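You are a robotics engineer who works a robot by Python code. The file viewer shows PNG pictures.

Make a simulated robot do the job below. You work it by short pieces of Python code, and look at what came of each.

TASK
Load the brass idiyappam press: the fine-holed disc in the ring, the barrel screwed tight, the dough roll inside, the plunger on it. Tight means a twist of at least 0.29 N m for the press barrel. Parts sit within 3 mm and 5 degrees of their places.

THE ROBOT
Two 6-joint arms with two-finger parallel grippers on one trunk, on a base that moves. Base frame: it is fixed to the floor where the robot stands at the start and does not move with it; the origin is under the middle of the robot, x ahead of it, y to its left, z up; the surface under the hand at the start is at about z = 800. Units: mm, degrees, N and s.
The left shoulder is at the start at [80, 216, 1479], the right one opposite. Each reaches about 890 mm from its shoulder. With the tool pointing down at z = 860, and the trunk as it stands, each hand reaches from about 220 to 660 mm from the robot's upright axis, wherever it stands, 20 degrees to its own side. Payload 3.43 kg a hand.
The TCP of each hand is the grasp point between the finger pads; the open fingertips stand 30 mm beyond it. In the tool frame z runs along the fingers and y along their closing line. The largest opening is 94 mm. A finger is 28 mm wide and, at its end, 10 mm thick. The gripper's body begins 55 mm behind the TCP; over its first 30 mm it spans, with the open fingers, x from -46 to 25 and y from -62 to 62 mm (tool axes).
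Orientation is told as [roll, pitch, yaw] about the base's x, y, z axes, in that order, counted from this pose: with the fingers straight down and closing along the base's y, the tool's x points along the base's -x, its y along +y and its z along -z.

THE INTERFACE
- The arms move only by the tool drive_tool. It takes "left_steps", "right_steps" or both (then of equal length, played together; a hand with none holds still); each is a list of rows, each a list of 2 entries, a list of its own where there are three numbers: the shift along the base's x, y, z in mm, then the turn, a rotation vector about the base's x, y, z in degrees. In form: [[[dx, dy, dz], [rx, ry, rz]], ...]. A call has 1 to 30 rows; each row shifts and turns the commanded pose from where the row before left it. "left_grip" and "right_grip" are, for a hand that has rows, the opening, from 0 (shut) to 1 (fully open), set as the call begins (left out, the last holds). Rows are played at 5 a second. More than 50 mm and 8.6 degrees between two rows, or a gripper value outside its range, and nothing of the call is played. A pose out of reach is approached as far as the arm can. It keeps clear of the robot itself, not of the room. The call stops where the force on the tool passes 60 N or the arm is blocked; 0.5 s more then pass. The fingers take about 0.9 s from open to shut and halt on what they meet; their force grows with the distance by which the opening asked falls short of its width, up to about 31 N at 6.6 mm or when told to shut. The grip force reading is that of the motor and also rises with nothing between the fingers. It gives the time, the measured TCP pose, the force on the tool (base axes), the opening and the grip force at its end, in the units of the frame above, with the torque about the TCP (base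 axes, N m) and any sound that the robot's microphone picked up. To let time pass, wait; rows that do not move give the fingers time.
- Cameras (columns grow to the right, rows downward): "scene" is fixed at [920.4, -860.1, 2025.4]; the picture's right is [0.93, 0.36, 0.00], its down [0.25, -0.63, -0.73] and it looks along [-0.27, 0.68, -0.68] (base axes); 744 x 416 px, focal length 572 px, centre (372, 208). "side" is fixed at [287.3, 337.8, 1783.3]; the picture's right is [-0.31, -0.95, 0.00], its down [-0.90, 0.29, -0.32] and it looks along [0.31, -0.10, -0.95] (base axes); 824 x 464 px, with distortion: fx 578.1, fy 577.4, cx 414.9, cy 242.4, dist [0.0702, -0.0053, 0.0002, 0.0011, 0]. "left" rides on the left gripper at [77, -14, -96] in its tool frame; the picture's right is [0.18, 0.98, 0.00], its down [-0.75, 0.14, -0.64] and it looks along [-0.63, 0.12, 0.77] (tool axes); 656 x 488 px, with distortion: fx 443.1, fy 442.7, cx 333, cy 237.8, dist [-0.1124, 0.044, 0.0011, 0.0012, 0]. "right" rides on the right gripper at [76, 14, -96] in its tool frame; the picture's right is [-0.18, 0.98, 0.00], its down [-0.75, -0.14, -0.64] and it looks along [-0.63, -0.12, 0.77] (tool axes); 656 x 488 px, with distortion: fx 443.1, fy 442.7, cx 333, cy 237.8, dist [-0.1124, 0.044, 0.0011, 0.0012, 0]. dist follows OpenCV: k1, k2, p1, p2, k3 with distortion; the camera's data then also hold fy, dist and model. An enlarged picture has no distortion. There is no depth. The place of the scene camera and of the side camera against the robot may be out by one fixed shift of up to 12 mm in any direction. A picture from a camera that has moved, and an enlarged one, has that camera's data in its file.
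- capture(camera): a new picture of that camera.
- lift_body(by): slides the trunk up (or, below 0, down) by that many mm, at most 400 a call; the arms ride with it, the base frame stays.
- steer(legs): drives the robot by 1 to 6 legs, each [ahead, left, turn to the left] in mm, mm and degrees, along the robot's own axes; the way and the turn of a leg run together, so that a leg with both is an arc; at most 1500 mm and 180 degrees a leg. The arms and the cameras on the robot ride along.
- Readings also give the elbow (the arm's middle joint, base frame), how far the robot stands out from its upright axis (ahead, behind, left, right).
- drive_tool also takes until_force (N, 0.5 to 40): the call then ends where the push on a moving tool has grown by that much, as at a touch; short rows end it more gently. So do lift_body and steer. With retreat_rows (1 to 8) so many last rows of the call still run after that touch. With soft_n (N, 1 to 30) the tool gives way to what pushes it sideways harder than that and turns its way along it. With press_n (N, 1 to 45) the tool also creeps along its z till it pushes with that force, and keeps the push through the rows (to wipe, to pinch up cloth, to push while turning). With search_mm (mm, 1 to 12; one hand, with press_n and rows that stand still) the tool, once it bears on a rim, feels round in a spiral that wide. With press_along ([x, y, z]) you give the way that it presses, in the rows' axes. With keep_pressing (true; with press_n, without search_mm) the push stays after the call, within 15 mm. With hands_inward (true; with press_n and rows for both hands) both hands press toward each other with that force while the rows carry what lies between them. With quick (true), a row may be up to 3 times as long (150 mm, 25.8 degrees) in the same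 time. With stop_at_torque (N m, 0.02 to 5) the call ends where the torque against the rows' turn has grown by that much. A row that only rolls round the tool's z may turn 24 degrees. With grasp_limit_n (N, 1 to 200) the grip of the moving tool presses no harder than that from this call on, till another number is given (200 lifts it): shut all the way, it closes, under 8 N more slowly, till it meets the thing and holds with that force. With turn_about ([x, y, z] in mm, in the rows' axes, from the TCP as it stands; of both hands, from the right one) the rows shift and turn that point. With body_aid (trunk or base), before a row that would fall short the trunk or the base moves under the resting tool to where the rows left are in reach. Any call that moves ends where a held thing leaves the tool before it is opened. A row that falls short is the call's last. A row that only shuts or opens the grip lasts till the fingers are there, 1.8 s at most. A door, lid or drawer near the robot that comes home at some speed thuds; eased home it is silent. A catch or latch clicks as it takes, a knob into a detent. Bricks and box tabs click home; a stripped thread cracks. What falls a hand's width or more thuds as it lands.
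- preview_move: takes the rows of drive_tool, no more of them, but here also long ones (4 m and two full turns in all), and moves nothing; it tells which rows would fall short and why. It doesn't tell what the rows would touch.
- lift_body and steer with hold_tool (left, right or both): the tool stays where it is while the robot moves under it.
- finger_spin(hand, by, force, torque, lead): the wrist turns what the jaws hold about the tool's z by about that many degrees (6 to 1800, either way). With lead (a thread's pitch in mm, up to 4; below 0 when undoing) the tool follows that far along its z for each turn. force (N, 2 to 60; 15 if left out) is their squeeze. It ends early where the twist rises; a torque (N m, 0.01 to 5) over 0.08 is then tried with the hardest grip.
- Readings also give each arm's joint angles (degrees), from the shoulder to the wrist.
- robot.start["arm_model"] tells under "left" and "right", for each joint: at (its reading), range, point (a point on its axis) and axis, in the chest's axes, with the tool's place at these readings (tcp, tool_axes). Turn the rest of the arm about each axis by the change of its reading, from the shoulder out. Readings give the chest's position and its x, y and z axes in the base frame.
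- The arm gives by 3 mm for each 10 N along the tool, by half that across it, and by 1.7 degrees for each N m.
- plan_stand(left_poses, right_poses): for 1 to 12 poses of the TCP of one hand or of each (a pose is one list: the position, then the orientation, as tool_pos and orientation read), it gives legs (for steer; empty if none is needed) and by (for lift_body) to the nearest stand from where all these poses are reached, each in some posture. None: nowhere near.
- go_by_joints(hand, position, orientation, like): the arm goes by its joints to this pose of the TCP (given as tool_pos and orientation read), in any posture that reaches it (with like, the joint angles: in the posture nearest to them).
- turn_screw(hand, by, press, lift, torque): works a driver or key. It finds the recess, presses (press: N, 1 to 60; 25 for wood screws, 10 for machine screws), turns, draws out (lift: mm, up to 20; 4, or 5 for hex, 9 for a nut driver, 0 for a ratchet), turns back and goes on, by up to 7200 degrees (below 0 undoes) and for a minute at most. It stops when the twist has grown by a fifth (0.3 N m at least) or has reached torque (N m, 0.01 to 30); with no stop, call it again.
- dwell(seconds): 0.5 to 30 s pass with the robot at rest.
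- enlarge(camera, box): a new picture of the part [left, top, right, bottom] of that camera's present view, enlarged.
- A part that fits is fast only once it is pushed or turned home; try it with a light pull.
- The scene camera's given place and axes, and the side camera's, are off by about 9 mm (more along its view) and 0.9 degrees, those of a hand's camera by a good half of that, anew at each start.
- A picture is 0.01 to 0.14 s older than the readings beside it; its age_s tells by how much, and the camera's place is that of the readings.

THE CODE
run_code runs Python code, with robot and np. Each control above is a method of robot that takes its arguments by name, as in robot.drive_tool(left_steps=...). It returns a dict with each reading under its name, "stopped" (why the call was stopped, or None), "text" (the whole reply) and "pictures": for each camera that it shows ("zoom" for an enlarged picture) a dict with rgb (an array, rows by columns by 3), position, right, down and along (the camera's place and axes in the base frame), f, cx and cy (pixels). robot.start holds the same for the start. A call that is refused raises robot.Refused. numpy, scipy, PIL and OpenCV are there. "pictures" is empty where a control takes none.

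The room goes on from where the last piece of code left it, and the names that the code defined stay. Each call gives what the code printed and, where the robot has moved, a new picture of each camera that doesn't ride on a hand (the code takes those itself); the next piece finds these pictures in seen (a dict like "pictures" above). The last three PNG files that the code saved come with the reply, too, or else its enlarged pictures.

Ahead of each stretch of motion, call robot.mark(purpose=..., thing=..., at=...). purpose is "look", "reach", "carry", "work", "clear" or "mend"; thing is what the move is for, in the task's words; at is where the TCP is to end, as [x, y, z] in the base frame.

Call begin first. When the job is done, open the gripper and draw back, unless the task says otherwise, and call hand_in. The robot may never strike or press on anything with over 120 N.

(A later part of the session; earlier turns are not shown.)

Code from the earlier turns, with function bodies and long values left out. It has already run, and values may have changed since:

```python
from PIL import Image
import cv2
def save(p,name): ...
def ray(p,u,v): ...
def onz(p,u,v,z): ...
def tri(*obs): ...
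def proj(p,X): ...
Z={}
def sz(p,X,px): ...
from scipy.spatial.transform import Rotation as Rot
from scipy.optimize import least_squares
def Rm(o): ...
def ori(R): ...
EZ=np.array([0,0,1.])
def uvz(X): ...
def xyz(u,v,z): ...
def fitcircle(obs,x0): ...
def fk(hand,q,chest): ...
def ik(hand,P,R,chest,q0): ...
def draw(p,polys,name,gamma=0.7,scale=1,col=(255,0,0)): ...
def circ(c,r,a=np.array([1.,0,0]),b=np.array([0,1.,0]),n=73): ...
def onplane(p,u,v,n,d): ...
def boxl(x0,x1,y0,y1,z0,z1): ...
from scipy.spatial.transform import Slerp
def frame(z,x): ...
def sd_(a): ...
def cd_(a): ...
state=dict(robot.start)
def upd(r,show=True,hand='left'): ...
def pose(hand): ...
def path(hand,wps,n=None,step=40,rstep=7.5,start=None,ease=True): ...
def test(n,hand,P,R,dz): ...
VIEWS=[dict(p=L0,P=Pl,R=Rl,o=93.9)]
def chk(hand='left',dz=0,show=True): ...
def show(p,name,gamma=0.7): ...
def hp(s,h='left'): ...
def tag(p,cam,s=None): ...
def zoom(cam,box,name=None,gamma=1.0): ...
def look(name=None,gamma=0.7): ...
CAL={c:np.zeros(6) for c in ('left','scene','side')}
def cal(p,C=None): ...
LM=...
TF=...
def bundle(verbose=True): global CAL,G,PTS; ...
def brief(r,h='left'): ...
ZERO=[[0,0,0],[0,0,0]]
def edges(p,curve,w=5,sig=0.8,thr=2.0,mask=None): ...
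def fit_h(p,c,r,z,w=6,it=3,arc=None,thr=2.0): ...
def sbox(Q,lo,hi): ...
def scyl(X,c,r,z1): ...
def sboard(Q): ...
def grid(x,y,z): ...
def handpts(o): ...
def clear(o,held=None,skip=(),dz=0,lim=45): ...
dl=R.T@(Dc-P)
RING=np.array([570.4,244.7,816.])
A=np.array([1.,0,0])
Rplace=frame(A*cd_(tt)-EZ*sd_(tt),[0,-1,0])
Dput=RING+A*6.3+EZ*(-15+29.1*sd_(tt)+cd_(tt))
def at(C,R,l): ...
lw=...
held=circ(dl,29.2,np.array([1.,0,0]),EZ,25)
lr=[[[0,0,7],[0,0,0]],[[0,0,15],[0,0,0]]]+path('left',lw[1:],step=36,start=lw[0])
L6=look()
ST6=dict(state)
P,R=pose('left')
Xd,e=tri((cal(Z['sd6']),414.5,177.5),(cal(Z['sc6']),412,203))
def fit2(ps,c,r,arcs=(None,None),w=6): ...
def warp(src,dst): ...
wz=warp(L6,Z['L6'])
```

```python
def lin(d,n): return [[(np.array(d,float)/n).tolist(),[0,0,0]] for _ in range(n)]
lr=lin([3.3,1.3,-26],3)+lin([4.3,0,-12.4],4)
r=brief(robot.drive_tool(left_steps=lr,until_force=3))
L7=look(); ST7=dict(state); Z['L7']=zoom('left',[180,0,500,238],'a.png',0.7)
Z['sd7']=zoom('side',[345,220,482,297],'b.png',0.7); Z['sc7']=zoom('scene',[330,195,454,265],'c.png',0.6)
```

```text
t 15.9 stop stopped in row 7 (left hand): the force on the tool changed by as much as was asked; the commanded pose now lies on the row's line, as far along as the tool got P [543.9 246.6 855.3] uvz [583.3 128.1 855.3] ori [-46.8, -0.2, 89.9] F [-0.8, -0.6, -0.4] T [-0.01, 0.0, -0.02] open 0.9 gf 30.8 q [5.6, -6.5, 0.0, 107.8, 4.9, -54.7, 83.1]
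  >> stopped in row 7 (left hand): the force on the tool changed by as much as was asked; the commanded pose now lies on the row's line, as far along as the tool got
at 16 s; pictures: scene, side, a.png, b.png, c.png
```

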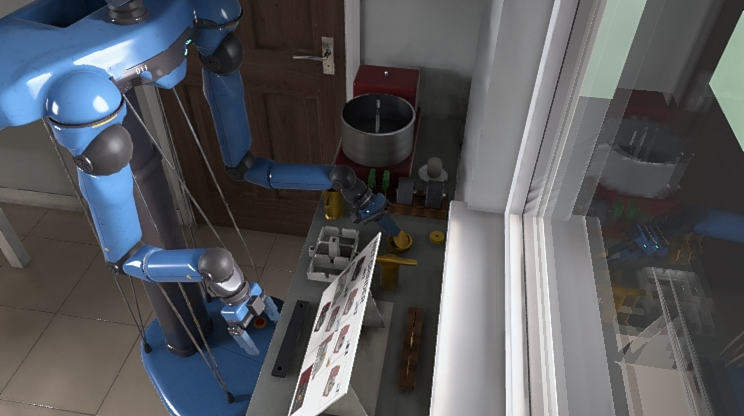

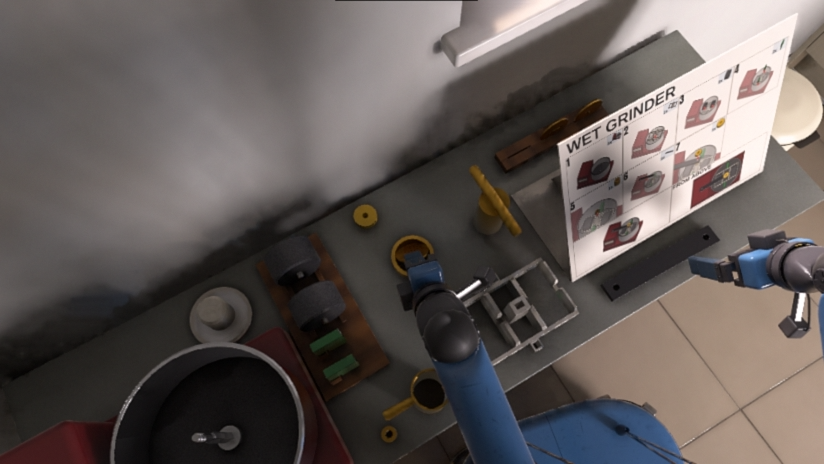

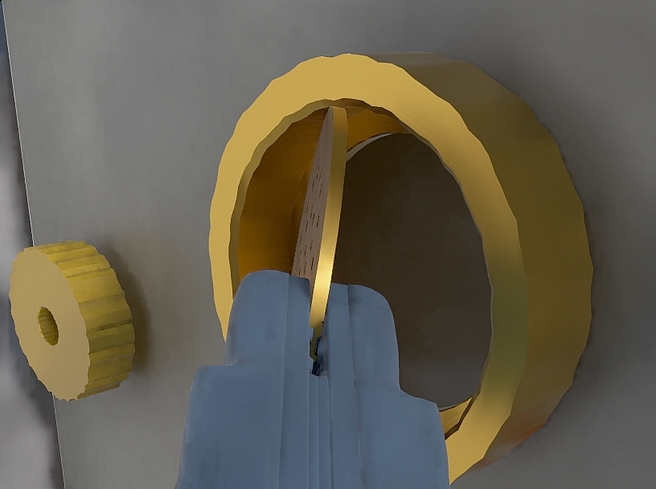

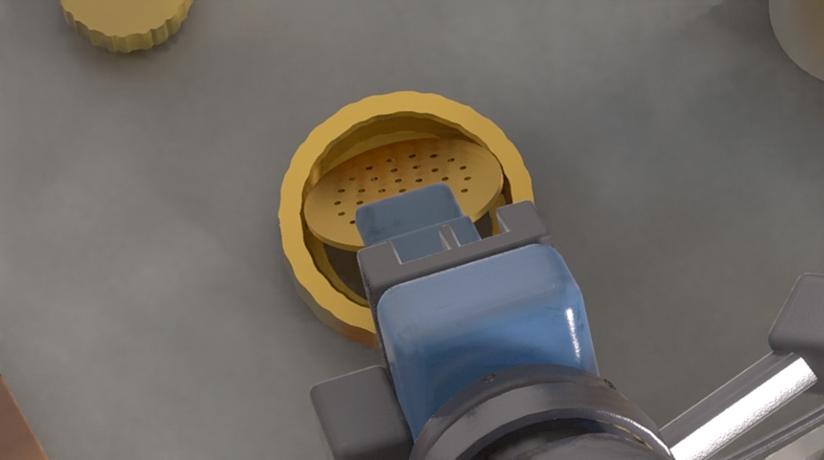

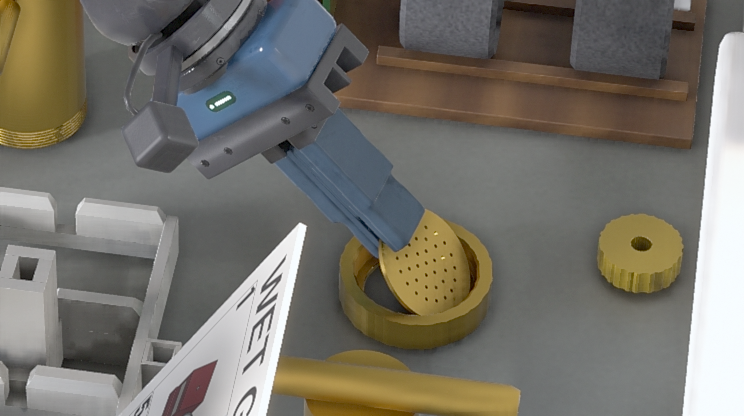

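```python
P,R=pose('left')
Xd,e=tri((cal(Z['sd7']),403,192),(cal(Z['sc7']),426,264.5)); print(Xd,e,'in tool',R.T@(Xd-P))
Rg,e=fit2([cal(Z['sd7']),cal(Z['sc7'])],RING+[2.5,.5,0],37.9,arcs=([(250,130)],[(170,60)])); print(Rg,e)
print('foot rel',Xd+R[:,2]*29.1+2*R[:,1]-Rg)
for k,nm in (('sd7','b.png'),('sc7','c.png')):
    draw(cal(Z[k]),[circ(Xd,29.1,R[:,0],R[:,2]),circ(Rg,37.9),circ(Rg-[0,0,15],25.5)],nm,scale=1.5)
```

```text
[578.1 243.4 821.4] [0.2, 0.2] in tool [ 3.25861885  1.28859658 48.13326212]
    (array([573.28, 243.58,  37.97]), 0.17, 97)
    (array([572.85, 244.17,  38.  ]), 0.17, 98)
[573.  243.6 816.6] [0.1, 0.1]
foot rel [ 24.94399287  -0.16001018 -16.57812779]
at 16 s; pictures: b.png, c.png
```

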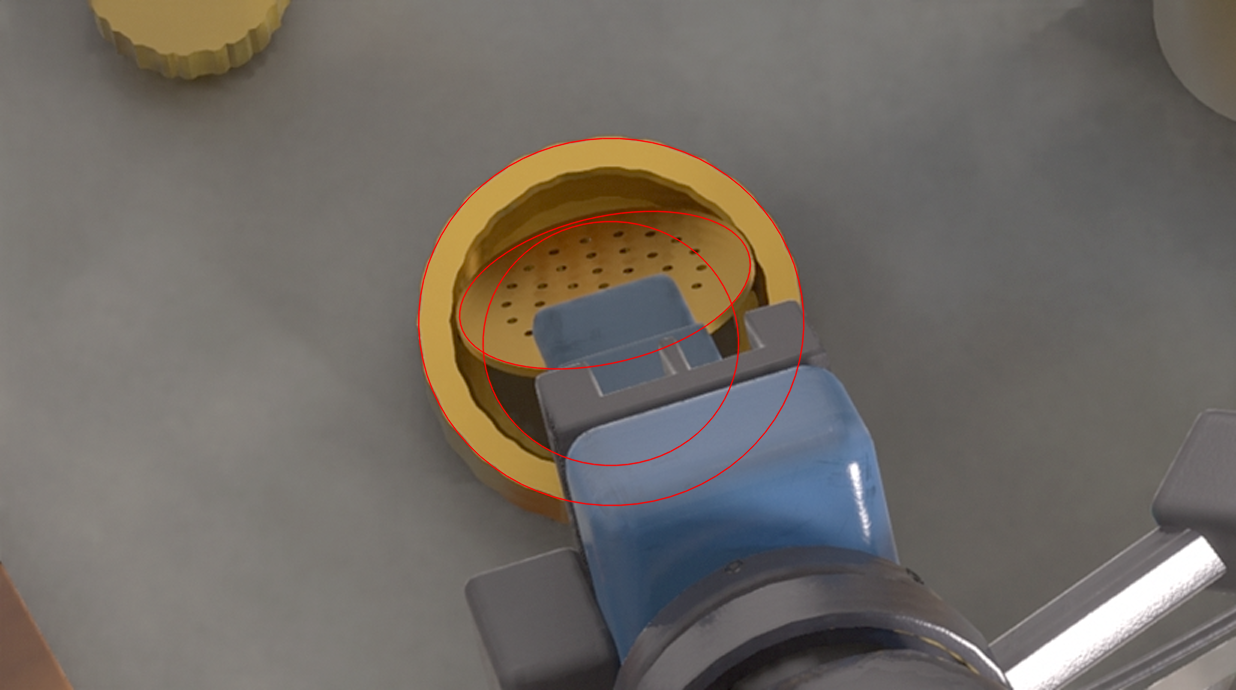

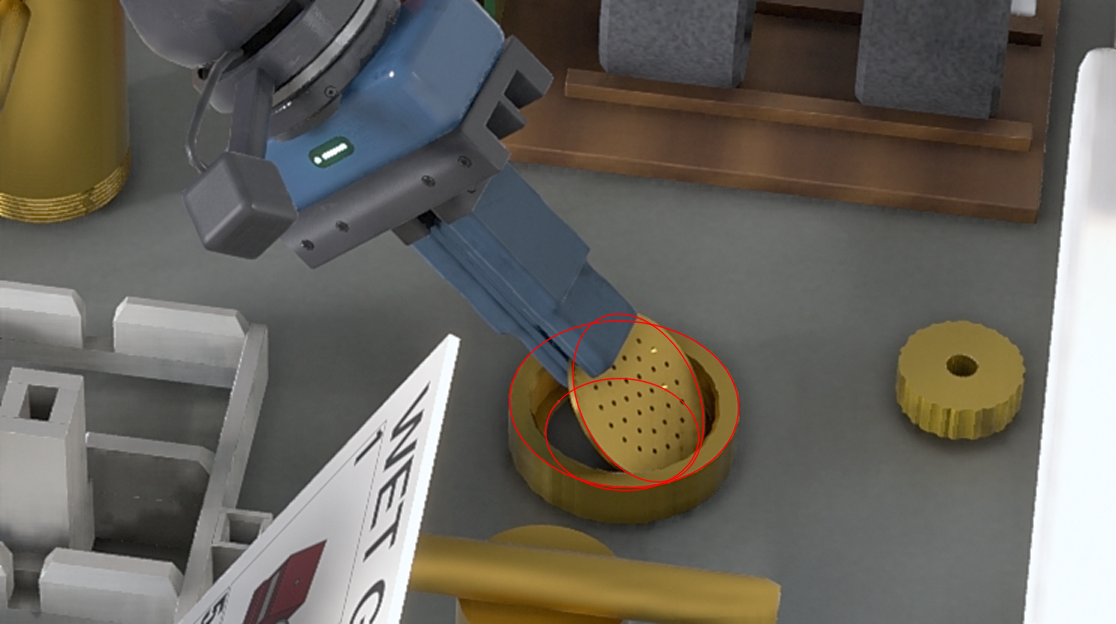

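```python
from scipy.ndimage import gaussian_laplace, maximum_filter
def holes(p,c,R,rad=21):
    g=p['rgb'][...,:2].astype(float).mean(-1); l=np.abs(gaussian_laplace(g,1.6)); m=(l==maximum_filter(l,7))&(l>2.0)
    out=[]
    for v,u in zip(*np.nonzero(m)):
        if not(2<u<g.shape[1]-3 and 2<v<g.shape[0]-3): continue
        X=onplane(p,u,v,R[:,1],c@R[:,1])
        if np.linalg.norm(X-c)<rad:
            w=l[v-1:v+2,u-1:u+2]**3; out.append([u+(w.sum(0)@[-1,0,1])/w.sum(),v+(w.sum(1)@[-1,0,1])/w.sum()])
    return np.array(out)
import itertools
ims=[]
for k,c,s in (('sd6',np.array([569,243.2,861.4]),ST6),('sc6',np.array([569,243.2,861.4]),ST6),('sd7',Xd,ST7),('sc7',Xd,ST7)):
    p=cal(Z[k]); R=hp(s)[1]
    a=np.linspace(-33,33,330); xx,zz=np.meshgrid(a,a); Xs=c+xx.reshape(-1,1)*R[:,0]+zz.reshape(-1,1)*R[:,2]
    q=proj(p,Xs).reshape(330,330,2).astype(np.float32); im=cv2.remap((255*(p['rgb']/255.)**.7).astype(np.uint8),q[...,0],q[...,1],cv2.INTER_CUBIC)
    cv2.circle(im,(165,165),145,(255,0,0),1); cv2.drawMarker(im,(165,165),(255,0,0),cv2.MARKER_CROSS,14); cv2.circle(im,(165,165),95,(255,0,0),1); ims.append(im)
Image.fromarray(cv2.resize(np.vstack([np.hstack(ims[:2]),np.hstack(ims[2:])]),None,fx=1.5,fy=1.5)).save('a.png')
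```

```text
at 16 s; pictures: a.png
```

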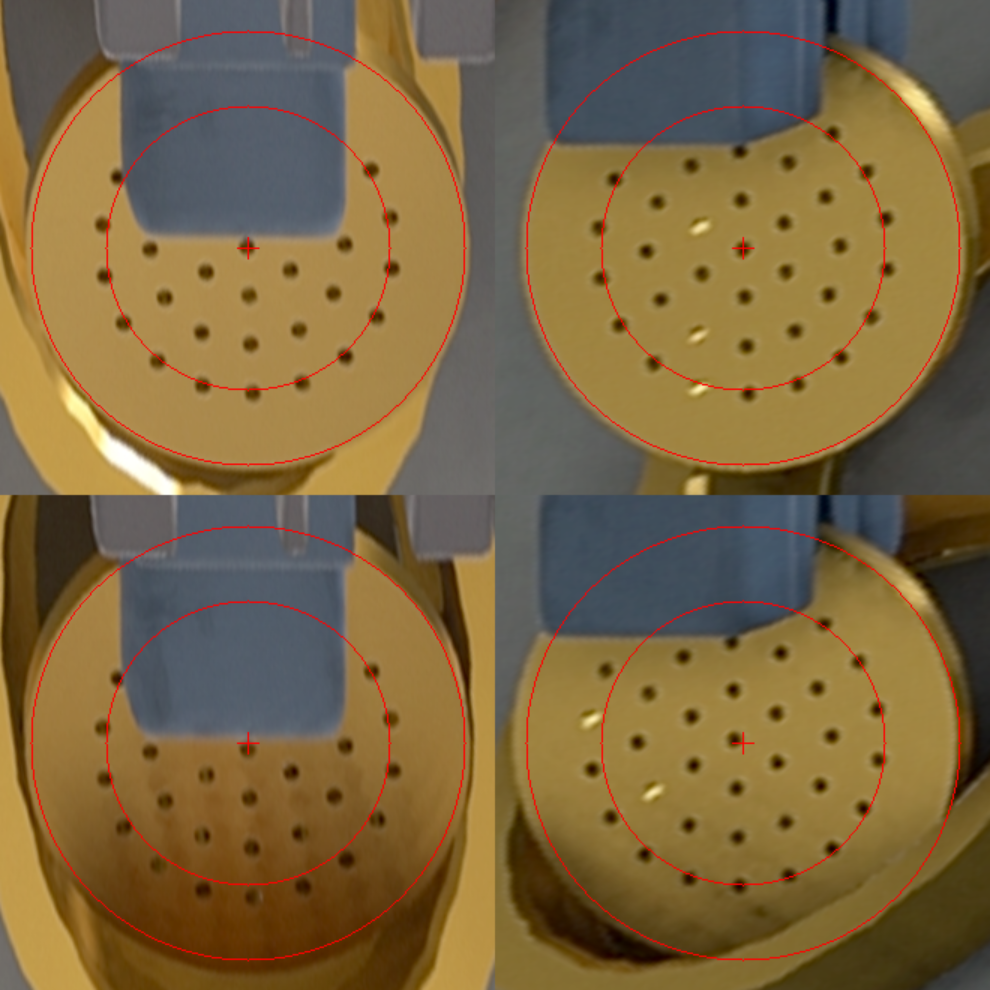

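```python
P,R=pose('left')
a=Xd+R[:,2]*0.7; b=Xd-1.2*R[:,0]-0.4*R[:,2]
Xd2,e=tri((cal(Z['sd7']),*proj(cal(Z['sd7']),a)[0]),(cal(Z['sc7']),*proj(cal(Z['sc7']),b)[0])); print(Xd2,e,R.T@(Xd2-P))
foot=Xd2+R[:,2]*29.5+2*R[:,1]; print('foot rel',foot-Rg)
fl=R.T@(foot-P)
for t2,az in ((37,0),(35,0),(35,8),(33,8),(33,14)):
    A2=np.array([cd_(az),sd_(az),0]); R2=frame(A2*cd_(t2)-EZ*sd_(t2),np.cross(A2,EZ))
    path('left',[at(Rg+A2*27-EZ*14.5,R2,fl)],n=1); print(t2,az); clear(2)
Z['sc7a']=zoom('scene',[240,130,440,260]); c=np.array(state['chest position']); J=fk('left',state['left_joint angles'],c)[2]; print(J.round())
pz=cal(Z['sc7a']); draw(pz,[circ(x,r_,pz['right'],pz['down']) for x,r_ in zip(np.linspace(J[4],J[5],5),np.linspace(50,38,5))],'a.png')
```

```text
[578.1 243.6 822.7] [0.0, 0.0] [ 3.05408252  0.341691   47.24357975]
foot rel [ 25.23558154   0.04043671 -15.55194497]
37 0
rows 1 ikerr 0.0 qmin [  6.  -9.   0. 106.   5. -55.  81.] qmax [  6.  -6.   0. 107.   7. -44.  83.]
{('hand', 'counter'): (24, 1), ('hand', 'frame'): (11, 1), ('hand', 'post'): (23, 1), ('arm', 'barrel'): (17, 1), ('hand', 'barrel'): (26, 1)}
35 0
rows 1 ikerr 0.0 qmin [  6. -10.   0. 106.   5. -55.  81.] qmax [  6.  -6.   0. 107.   8. -41.  83.]
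{('hand', 'counter'): (23, 1), ('hand', 'frame'): (11, 1), ('hand', 'post'): (19, 1), ('arm', 'barrel'): (13, 1), ('hand', 'barrel'): (17, 1)}
35 8
rows 1 ikerr 0.0 qmin [  1. -10.   0. 106.  -9. -55.  83.] qmax [  6.  -6.   0. 107.   5. -41. 101.]
{('hand', 'counter'): (23, 1), ('hand', 'frame'): (-3, 1), ('hand', 'post'): (15, 1), ('arm', 'barrel'): (15, 1), ('hand', 'barrel'): (15, 1)}
33 8
rows 1 ikerr 0.0 qmin [  0. -11.   0. 105. -10. -55.  83.] qmax [  6.  -6.   0. 107.   5. -38. 102.]
{('hand', 'counter'): (21, 1), ('hand', 'frame'): (-5, 1), ('hand', 'post'): (11, 1), ('arm', 'barrel'): (8, 1), ('hand', 'barrel'): (6, 1)}
33 14
rows 1 ikerr 0.0 qmin [ -4. -10.   0. 104. -23. -55.  83.] qmax [  6.  -6.   0. 107.   5. -41. 118.]
{('hand', 'counter'): (21, 1), ('hand', 'frame'): (-7, 1), ('hand', 'post'): (15, 1), ('arm', 'barrel'): (9, 1), ('hand', 'barrel'): (9, 1)}
[[  80.  215. 1437.]
 [  80.  215. 1335.]
 [  68.  214. 1227.]
 [  76.  215.  970.]
 [ 182.  225.  954.]
 [ 393.  246.  996.]
 [ 444.  246.  949.]]
at 16 s; pictures: a.png
```

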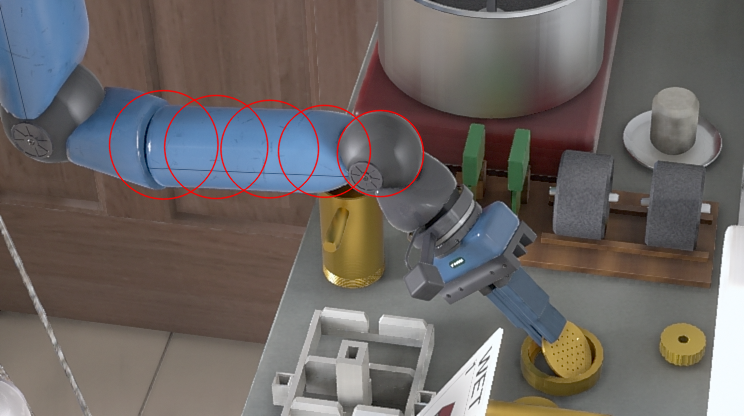

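```python
R2=frame(A*cd_(36)-EZ*sd_(36),[0,-1,0])
lr=path('left',[at(foot+[0.7,0,1.0],Slerp([0,1],Rot.from_matrix([R,R2]))(.5).as_matrix(),fl),at(foot+[2.2,0,1.0],R2,fl)],n=4)
r=brief(robot.drive_tool(left_steps=lr,until_force=5))
L8=look(); ST8=dict(state); Z['L8']=zoom('left',[180,0,500,238],'a.png',0.7)
Z['sd8']=zoom('side',[345,220,482,297],'b.png',0.7); Z['sc8']=zoom('scene',[330,195,454,265],'c.png',0.6)
```

```text
t 17.1 stop None P [537.3 247.  849.6] uvz [576.9 129.9 849.6] ori [-54.2, -0.1, 89.9] F [0.6, -0.1, -0.7] T [-0.02, 0.07, 0.01] open 0.9 gf 31.0 q [6.0, -10.0, 0.0, 106.4, 7.2, -42.5, 81.0]
at 17 s; pictures: scene, side, a.png, b.png, c.png
```

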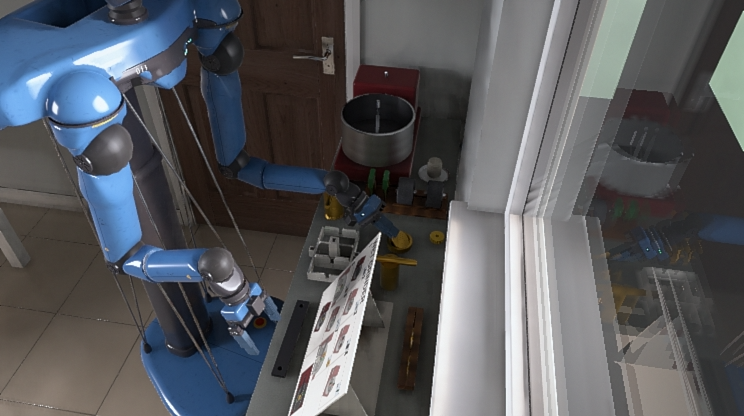

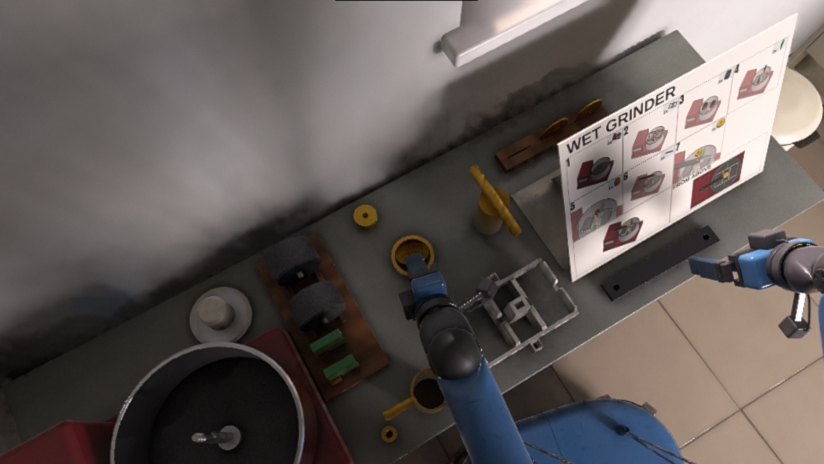

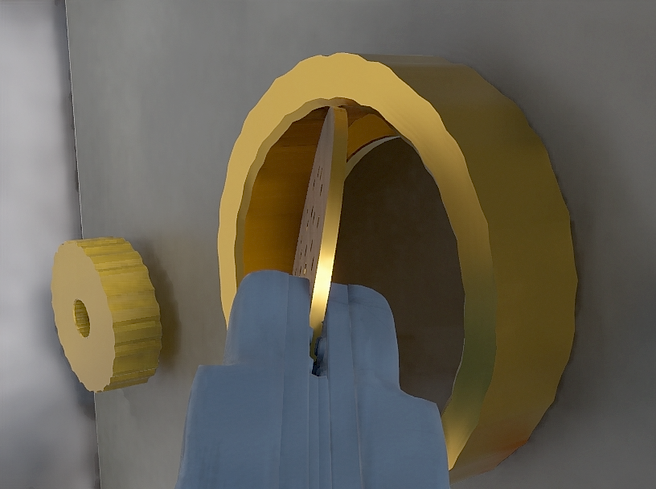

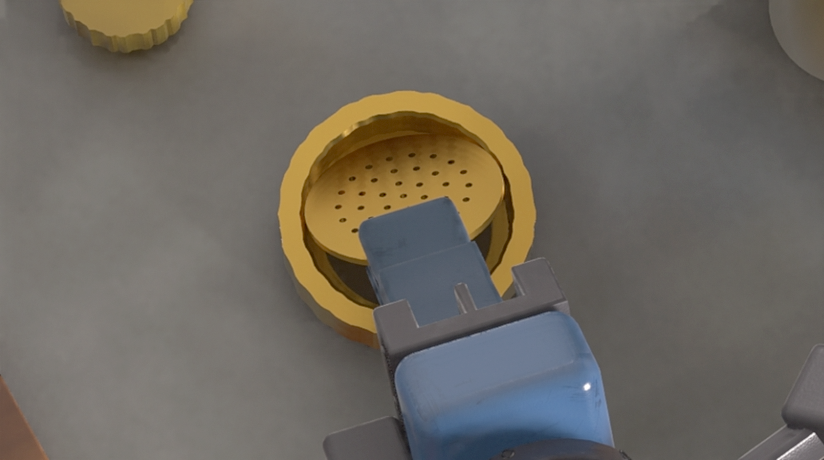

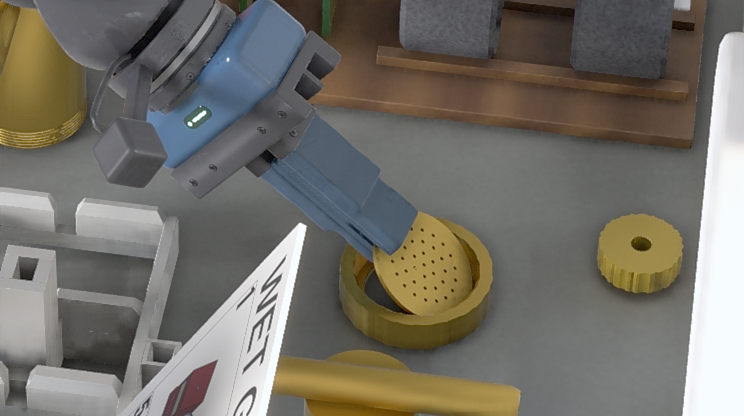

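```python
P,R=pose('left')
el=np.array([3,7,fl[2]-59]); E=P+R@el
R3=frame(A*cd_(55)-EZ*sd_(55),[0,-1,0]); R4=frame(A*cd_(62)-EZ*sd_(62),[0,-1,0])
w1=at(E+[2.2,0,1.2],R3,el); w2=(w1[0]-R3[:,2]*15,R3); w3=(w2[0]+[-10,0,28],R4)
robot.mark(purpose='clear',thing='fine-holed disc',at=w3[0].round().tolist())
r=brief(robot.drive_tool(left_steps=[ZERO],left_grip=0.145))
lr=path('left',[w1],n=3,start=(P,R),ease=False)+path('left',[w2],n=2,start=w1,ease=False)+path('left',[w3],n=2,start=w2,ease=False)
r=brief(robot.drive_tool(left_steps=lr))
L9=look(); ST9=dict(state); Z['L9']=zoom('left',[180,0,500,238],'a.png',0.7)
Z['sd9']=zoom('side',[345,220,482,297],'b.png',0.7); Z['sc9']=zoom('scene',[330,195,454,265],'c.png',0.6)
```

```text
t 17.8 stop None P [537.6 247.  849.7] uvz [577.2 129.8 849.7] ori [-54.2, -0.2, 89.9] F [0.0, -1.0, 0.0] T [0.01, -0.02, -0.01] open 13.7 gf 0.0 q [6.0, -10.0, 0.0, 106.4, 7.2, -42.5, 81.0]
t 19.6 stop None P [527.4 246.5 893. ] uvz [567.1 131.5 893. ] ori [-28.1, -0.2, 90.3] F [-0.3, 0.7, -0.4] T [0.03, 0.01, -0.03] open 13.7 gf 0.1 q [4.9, 1.8, 0.0, 113.1, 1.9, -86.9, 85.8]
at 20 s; pictures: scene, side, a.png, b.png, c.png
```

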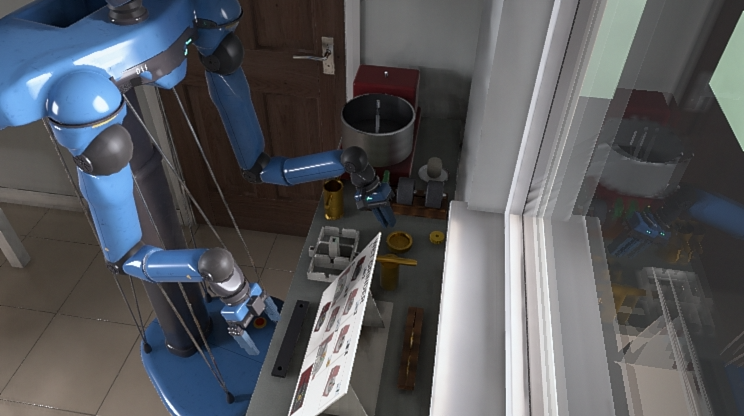

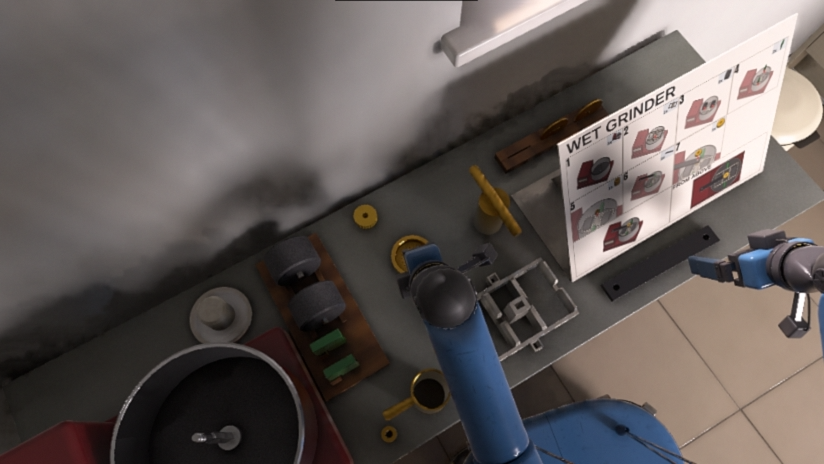

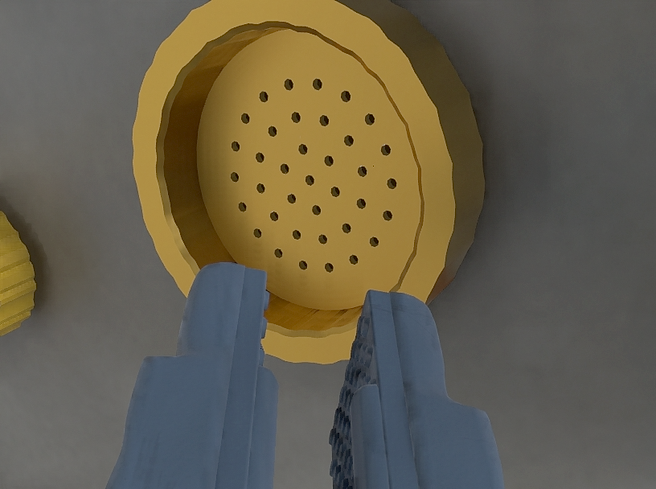

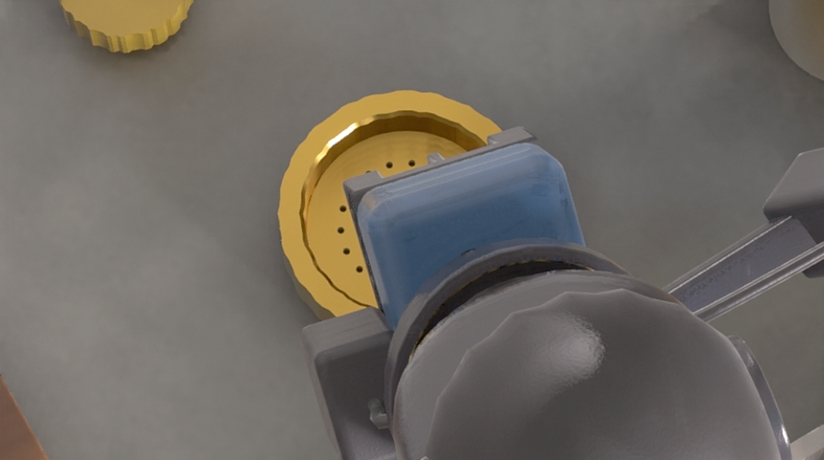

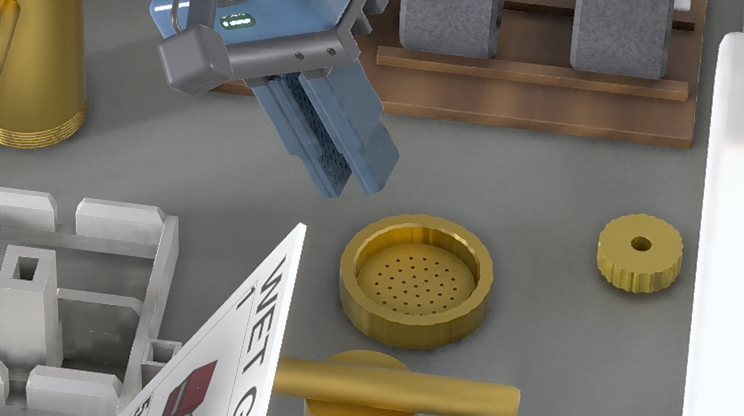

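```python
LM['knob']+=[(Z['L6'],25,289),(Z['L7'],48,326),(Z['L8'],82,318)]
LM['disc']=[(Z['L9'],309.5,180),(Z['sc9'],416,286)]
LM.pop('ring'); LM.pop('plbar')
for k,s,ps in (('sc6',ST6,[(293,44),(269,57),(211,89),(187,101)]),('sc7',ST7,[(310,106),(286,120),(228,150),(205,162)]),('sc8',ST8,[(282,115),(262,130),(213,167),(193,182)])):
    for uv,(kk,sy) in zip(ps,(('s2',-1),('s1',-1),('s1',1),('s2',1))): TF.append((Z[k],*uv,hp(s),kk,1,sy))
def key(h): return tuple(h[0])
DP={}
def thp(h,D=None):
    d=(DP if D is None else D).get(key(h),np.zeros(6)); return h[0]+d[:3],Rot.from_rotvec(d[3:],degrees=True).as_matrix()@h[1],h[2]
# nominal mount from the mean over views
mp=np.mean([(v['p']['position']-v['P'])@v['R'] for v in VIEWS],0)
mR=Rot.from_matrix([v['R'].T@np.stack([v['p'][k] for k in('right','down','along')],1) for v in VIEWS]); print(mp,np.std([(v['p']['position']-v['P'])@v['R'] for v in VIEWS],0),np.degrees((mR*mR.mean().inv()).magnitude()).round(2))
print([((v['p']['position']-v['P'])@v['R']).round(1) for v in VIEWS])
mR=mR.mean().as_matrix()
def camtool(p):
    Rt=np.stack([p[k] for k in('right','down','along')],1)@mR.T; return p['position']-Rt@mp,Rt
for v in VIEWS: print((camtool(v['p'])[0]-v['P']).round(1),end=' ')
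```

```text
[ 76.81080867 -14.07485485 -96.86194021] [0.96375209 0.82136396 0.72747048] [0.08 0.16 0.25 0.03 0.1  0.04 0.06 0.14 0.16 0.18]
[array([ 77.4, -14.2, -96.4]), array([ 77.9, -13.5, -96.7]), array([ 76.1, -14. , -98.6]), array([ 78.1, -14.3, -96.1]), array([ 74.9, -13.9, -96.3]), array([ 76.5, -12.1, -96.3]), array([ 76. , -15.2, -97.4]), array([ 77.3, -13.9, -97.5]), array([ 77.6, -14.7, -96.8]), array([ 76.2, -15. , -96.4])]
[-0.4 -0.  -0.4] [-1.5  0.1 -0.3] [-0.6  1.2  1.2] [ 0.6 -1.4  0. ] [-0.4  1.3 -1.4] [-1.9 -0.4 -0.6] [0.3 0.9 1.3] [-0.4 -0.6  0.4] [ 0.4 -0.7  0.7] [ 0.8  0.7 -0. ]
at 20 s; pictures: none, as the robot has not moved
```

```python
def cal(p,C=None,D=None):
    c=(C or CAL)[p['cam']]; q=dict(p); Q=Rot.from_rotvec(c[3:],degrees=True).as_matrix()
    if p['cam']=='left':
        P,R,_=thp(p['hp'],D); q['position']=P+R@(mp+c[:3]); M=R@Q@mR
        q['right'],q['down'],q['along']=M.T
    else:
        q['position']=p['position']+c[:3]
        for k in ('right','down','along'): q[k]=Q@p[k]
    return q
def nrm(p,u,v):
    q=dict(p,right=np.array([1.,0,0]),down=np.array([0,1.,0]),along=np.array([0,0,1.])); return ray(q,u,v)[1]
def bundle(verbose=True):
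    global CAL,PTS,G,DP
    names=list(LM); g0=np.array([14,.5,30, 20,24,-62, 20,44,-62.]); gs=np.array([.5,.7,.4,5,5,5,5,5,5.])
    keys=list({key(p['hp']) for n in names for p,_,_ in LM[n] if p['cam']=='left'}|{key(t[3]) for t in TF})
    n0=27+3*len(names)
    x0=np.r_[CAL['left'],CAL['scene'],CAL['side'],G,np.concatenate([tri(*[(cal(p),u,v) for p,u,v in LM[n]])[0] for n in names]),np.zeros(6*len(keys))]
    ND={(id(o[0]),o[1],o[2]):nrm(*o[:3]) for o in [o for n in names for o in LM[n]]+TF}
    def res(x,pr=False):
        C=dict(left=x[:6],scene=x[6:12],side=x[12:18]); g=x[18:27]; D={k:x[n0+6*i:n0+6*i+6] for i,k in enumerate(keys)}; cache={}
        def err(p,u,v,X):
            kk=key(p['hp']) if p['cam']=='left' else p['cam']
            if kk not in cache: q=cal(p,C,D); cache[kk]=(q['position'],np.stack([q['right'],q['down'],q['along']]))
            o,M=cache[kk]; w=M@(X-o); d=ND[(id(p),u,v)]; return (w-d*(w@d))[:2]
        out=[x[:6]/np.array([4,4,4,.35,.35,.35]),x[6:12]/np.array([8,8,8,.6,.6,.6]),x[12:18]/np.array([8,8,8,.6,.6,.6]),(g-g0)/gs,(x[n0:].reshape(-1,6)/[.5,.5,.5,.12,.12,.12]).ravel()]
        for i,n in enumerate(names):
            es=[err(p,u,v,x[27+3*i:30+3*i]) for p,u,v in LM[n]]; out+=[e/.35 for e in es]
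            if pr: print(n,x[27+3*i:30+3*i].round(1),[round(float(np.linalg.norm(e)),1) for e in es])
        for p,u,v,h,k,sx,sy in TF:
            P,R,o=thp(h,D)
            l={'tip':[sx*g[0],sy*(o/2+g[1]),g[2]],'s1':[g[3],sy*g[4],g[5]],'s2':[g[6],sy*g[7],g[8]]}[k]
            e=err(p,u,v,P+R@l); out.append(e/(.25 if p['cam']=='left' else .5))
            if pr: print(p['cam'],k,e.round(1),end='; ')
        return np.concatenate(out)
    s=least_squares(res,x0,loss='soft_l1',f_scale=2,max_nfev=25); x=s.x
    CAL=dict(left=x[:6],scene=x[6:12],side=x[12:18]); G=x[18:27]; PTS={n:x[27+3*i:30+3*i] for i,n in enumerate(names)}; DP={k:x[n0+6*i:n0+6*i+6] for i,k in enumerate(keys)}
    if verbose: res(x,True)
    print('\n',{k:v.round(2) for k,v in CAL.items()},G.round(1)); print(np.abs(x[n0:].reshape(-1,6)).max(0).round(2))
bundle()
B,e=fit2([cal(Z['sd_barrel2']),cal(Z['sc_barrel2'])],PTS['barrel'],30,w=3); print('barrel',B,e)
h1=tri((cal(Z['sd_barrel']),609,120),(cal(Z['sc_barrel2']),312,234)); h2=tri((cal(Z['sd_barrel2']),133,387),(cal(Z['sc_barrel2']),386,33)); print(h1,h2)
d=onz(cal(Z['sd_barrel2']),133,387,900)-onz(cal(Z['sd_barrel']),609,120,900); print('handle azimuth',np.degrees(np.arctan2(d[1],d[0])),np.linalg.norm(d))
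draw(cal(Z['sc_barrel2']),[circ(B,30),circ([B[0],B[1],799],30),circ([B[0],B[1],811],30)],'a.png',scale=1.5)
```

```text
knob [672.4 302.1 817.9] [0.0, 0.1, 0.1, 0.2, 0.1, 0.1, 0.1]
easel [634.4  34.2 801.7] [0.4, 0.2, 0.3, 0.2]
rackA [679.4  27.4 815.1] [0.4, 1.0, 0.5, 0.5]
rackB [717.4  36.3 816.8] [0.2, 0.4, 0.6, 0.1]
hole [414.9 -74.3 809.2] [0.1, 0.1, 0.0]
barc [395.  -60.3 808.7] [0.1, 0.1, 0.2]
frame [390.1  13.1 836. ] [0.3, 0.2, 0.4]
frameb [498.6  37.2 836.2] [0.1, 0.1, 0.1]
board [ 594.6   25.5 1061.1] [0.1, 0.1]
barrel [342.  290.9 911.9] [0.2, 0.2]
tray [409.9 337.  804. ] [0.3, 0.3]
dough [572.8 585.5 863.3] [0.2, 0.2, 0.2]
disc [574.8 244.5 803.5] [0.1, 0.1]
left tip [-0.1  0. ]; left tip [0.1 0.1]; left tip [ 0.  -0.3]; left tip [ 0.  -0.1]; left tip [0.2 0.3]; left tip [ 0. -0.]; scene tip [-0.8  0.1]; scene tip [0.2 0.1]; scene tip [-0.1  0.2]; scene tip [-0.1 -0.5]; left s2 [-0.3  0.1]; left s1 [0.1 0.1]; left s1 [ 0.1 -0.1]; left s2 [-0.1  0. ]; scene s2 [-0.2 -0.2]; scene s1 [0.1 0.1]; scene s1 [0.1 0.1]; scene s2 [ 0.2 -0. ]; scene s2 [ 0.1 -0.1]; scene s1 [0.  0.1]; scene s1 [0.  0.1]; scene s2 [0.3 0.5]; scene s2 [0.1 0.6]; scene s1 [ 0.1 -0.1]; scene s1 [0.2 0. ]; scene s2 [0.1 0.1]; scene s2 [-0.1 -0.5]; scene s1 [-0.2 -0.3]; scene s1 [-0.1 -0. ]; scene s2 [-0.  0.]; 
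 {'left': array([-5.98,  2.57,  6.88,  0.03,  0.6 , -0.07]), 'scene': array([ 0.39, -9.6 ,  9.19, -0.02, -0.75,  0.76]), 'side': array([-6.11,  4.45,  1.41, -0.5 , -0.08, -0.07])} [ 13.6   0.6  29.9  24.   21.6 -63.2  24.2  39.2 -63.3]
[0.82 0.44 0.54 0.04 0.12 0.11]
    (array([342.18, 290.8 ,  29.87]), 0.02, 142)
    (array([341.75, 290.52,  28.88]), 0.21, 122)
barrel [341.9 290.7 911.8] [0.3, 0.3]
(array([356.4, 213.7, 896.1]), [0.5, 0.5]) (array([327.3, 367.5, 896.9]), [0.1, 0.1])
handle azimuth 100.5009346425768 156.00409730024535
at 20 s; pictures: a.png
```

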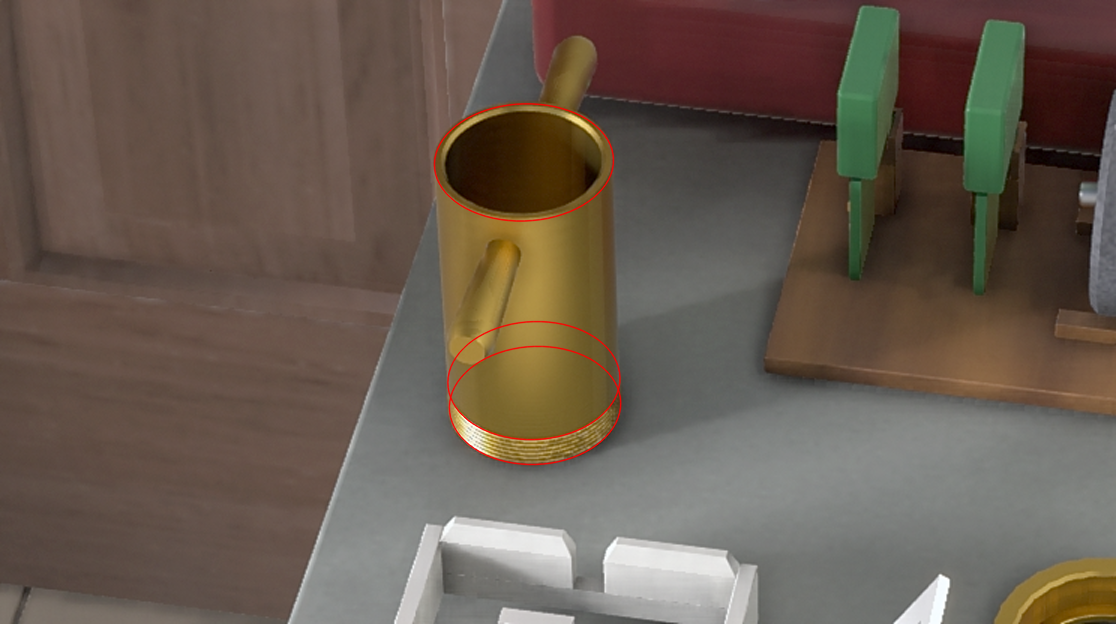

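```python
BAR=B.copy()
robot.mark(purpose='reach',thing='press barrel',at=[342,291,908])
r=brief(robot.lift_body(by=135))
Rb=Rm([0,0,120])
lr=path('left',[(np.array([400,279,975.]),Slerp([0,1],Rot.from_matrix([pose('left')[1],Rb]))(.68).as_matrix()),(np.array([BAR[0],BAR[1],957]),Rb)]); clear(84)
```

```text
t 21.8 stop None P [ 526.8  248.2 1026.9] uvz [ 566.9  133.2 1026.9] ori [-28.1, -0.2, 90.4] F [-0.1, 0.5, 0.5] T [0.02, -0.03, -0.02] open 13.7 gf 0.0 q [5.0, 1.8, 0.0, 113.1, 2.0, -86.9, 85.7]
rows 7 ikerr 0.0 qmin [   5.  -12.    0.  113.    0. -107.   86.] qmax [ 16.   2.   0. 119.   2. -87. 104.]
{('hand', 'barrel'): (16, 6)}
at 22 s; pictures: scene, side
```

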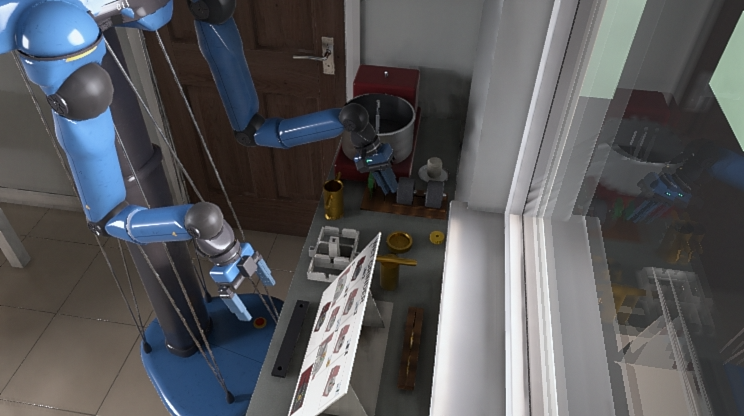

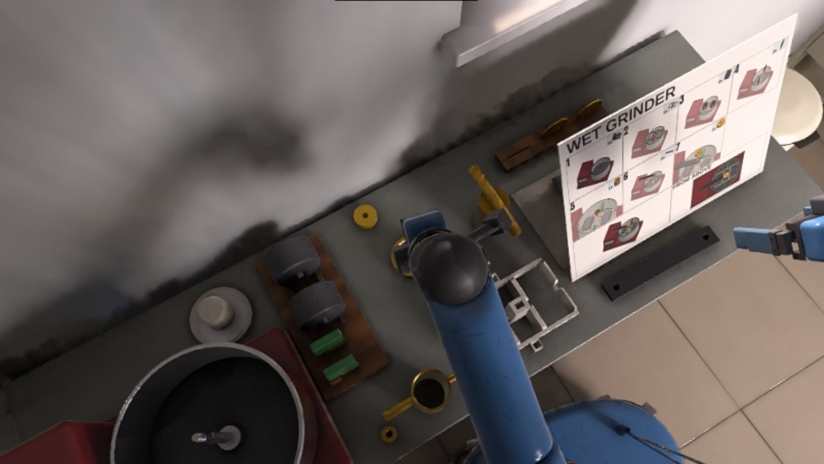

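```python
r=brief(robot.drive_tool(left_steps=lr,left_grip=0.85))
L10=look(); ST10=dict(state); Z['L10']=zoom('left',[170,0,510,253]); 
Z['sd10']=zoom('side',[345,220,482,297],'b.png',0.7); Z['sc10']=zoom('scene',[330,195,454,265],'c.png',0.6)
P,R=pose('left')
f=fit_h(cal(Z['L10']),BAR,29.9,BAR[2],w=7); print(f)
draw(cal(Z['L10']),[circ([*f[0][:2],BAR[2]],29.9)],'a.png',scale=1.5)
RING,e=fit2([cal(Z['sd10']),cal(Z['sc10'])],[574.8,244.5,816.5],37.9); print('ring',RING,e)
```

```text
t 23.7 stop None P [342.  289.9 959.1] uvz [394.8 212.5 959.1] ori [0.0, 0.3, 120.0] F [-0.1, -0.7, 0.3] T [0.02, 0.02, -0.01] open 79.8 gf 0.0 q [16.0, -12.4, 0.0, 119.4, 0.4, -106.9, 104.1]
(array([342.34, 290.52,  29.34]), 0.15, 48)
    (array([574.94, 244.01,  37.77]), 0.17, 145)
    (array([574.56, 244.15,  37.78]), 0.17, 144)
ring [574.7 244.  816.8] [0.2, 0.2]
at 24 s; pictures: scene, side, b.png, c.png, a.png
```

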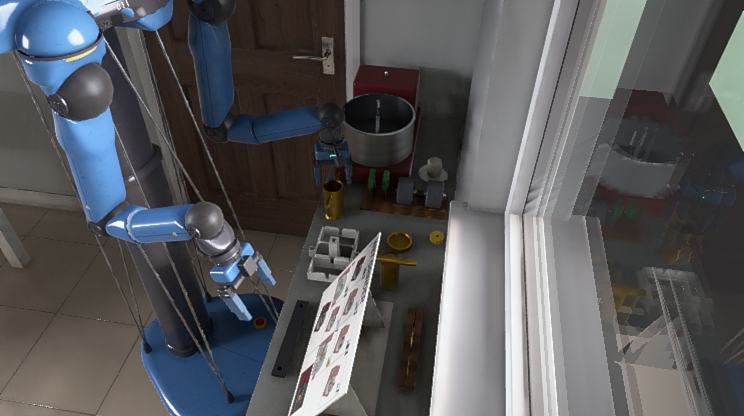

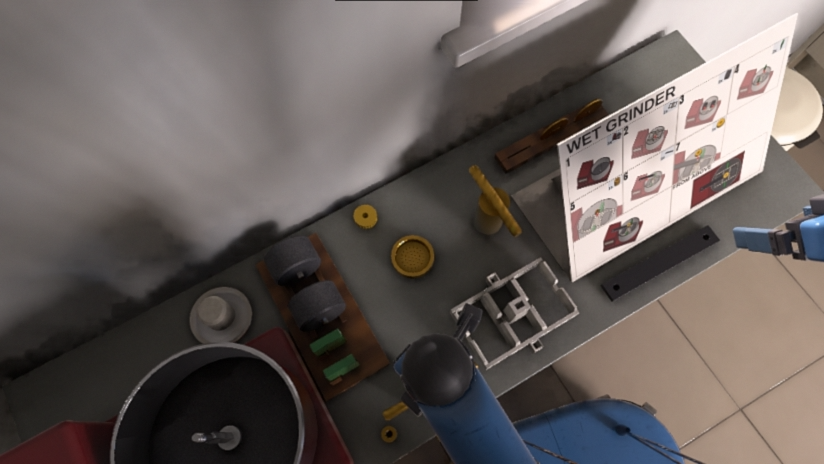

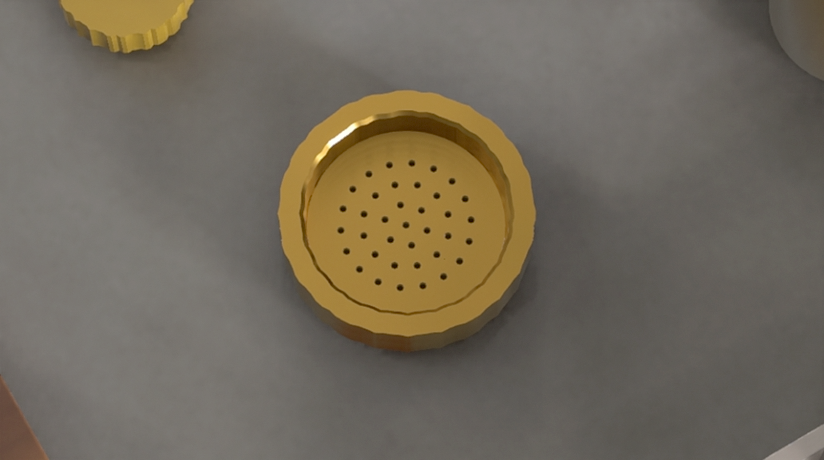

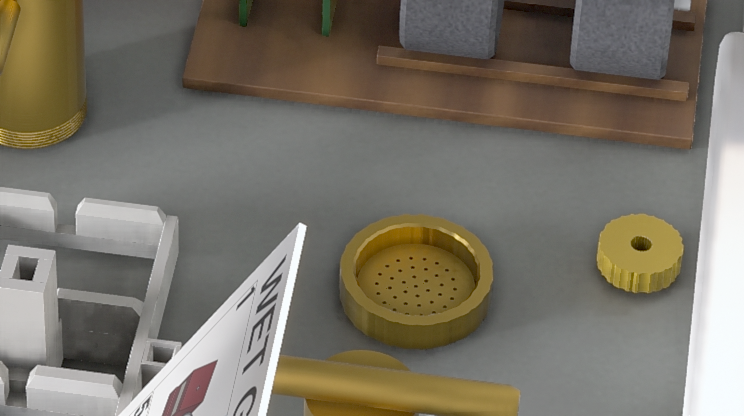

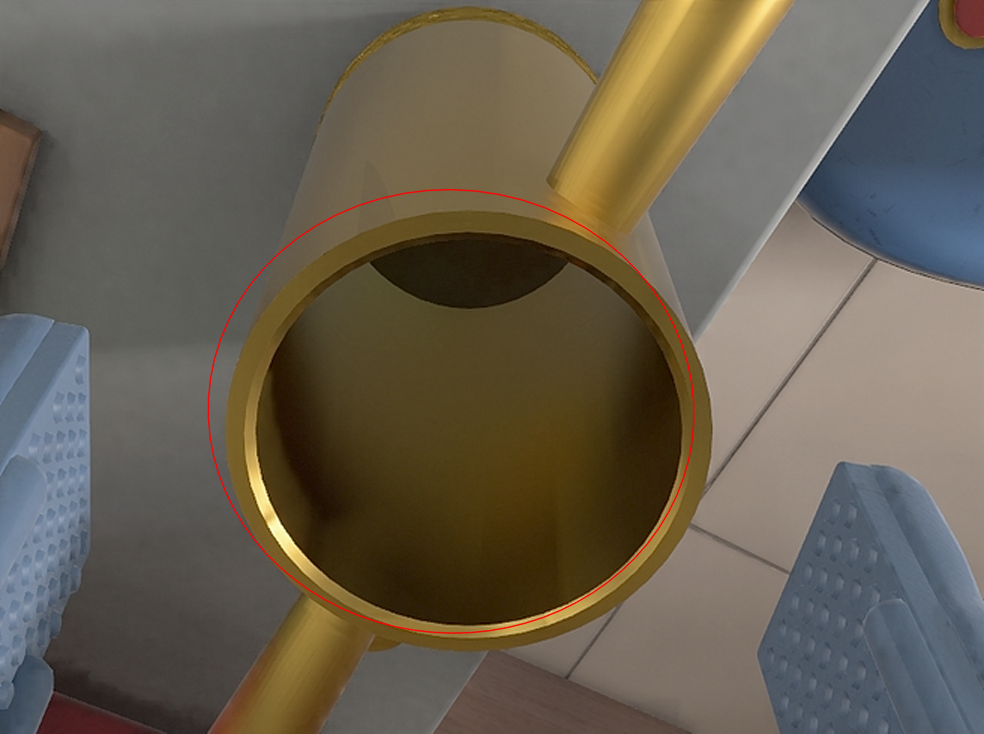

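```python
def fit3(p,c,r,w=6,it=3,arc=None,a=np.array([1.,0,0]),b=np.array([0,1.,0]),thr=1.5):
    c=np.array(c,float); n=np.cross(a,b)
    for k in range(it):
        an=np.linspace(0,360,145); m=None if arc is None else np.any([((an-a0)%360)<=((a1-a0)%360) for a0,a1 in arc],axis=0)
        E=edges(p,circ(c,r,a,b,n=145),w=max(w/(k+1),2.5),mask=m,thr=thr); Ds=np.array([ray(p,*e)[1] for e in E]); o=p['position']
        def res(x): Q=o+Ds*(((x-o)@n)/(Ds@n))[:,None]; return np.linalg.norm(Q-x,axis=1)-r
        s=least_squares(res,c,loss='soft_l1',f_scale=.1); c=s.x
    return c.round(2),round(float(np.median(np.abs(s.fun))),2),len(E)
p=cal(Z['L10']); c0=onz(p,469/1.5,422/1.5,BAR[2])
Q=np.array([onz(p,u/1.5,v/1.5,BAR[2]) for u,v in [(226,430),(712,430),(470,211),(470,652)]])
s=least_squares(lambda x:np.hypot(Q[:,0]-x[0],Q[:,1]-x[1])-x[2],[*c0[:2],30]); print(s.x)
f=fit3(p,[*s.x[:2],BAR[2]],29.87,w=4); print(f,R.T@(f[0]-P))
draw(p,[circ(f[0],29.87),circ(f[0]-[0,0,101],29.87),circ(f[0]-[0,0,1.2],26.3)],'a.png',scale=1.5)
Z['sc10h']=zoom('scene',[265,135,425,225]); ps=cal(Z['sc10h'])
draw(ps,[P+np.array([[G[0],sy*(39.9+G[1]),G[2]],[-G[0],sy*(39.9+G[1]),G[2]]])@R.T for sy in(1,-1)]+[P+circ([G[i],sy*G[i+1],G[i+2]],2,np.array([0,1.,0]),EZ)@R.T for i in (3,6) for sy in (1,-1)]+[circ(BAR,29.9)],'b.png',scale=2)
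```

```text
[338.7207125  291.2449415   30.35995782]
(array([339.67, 290.29, 913.93]), 0.03, 144) [-1.73923779  1.82283919 45.16151248]
at 24 s; pictures: a.png, b.png
```

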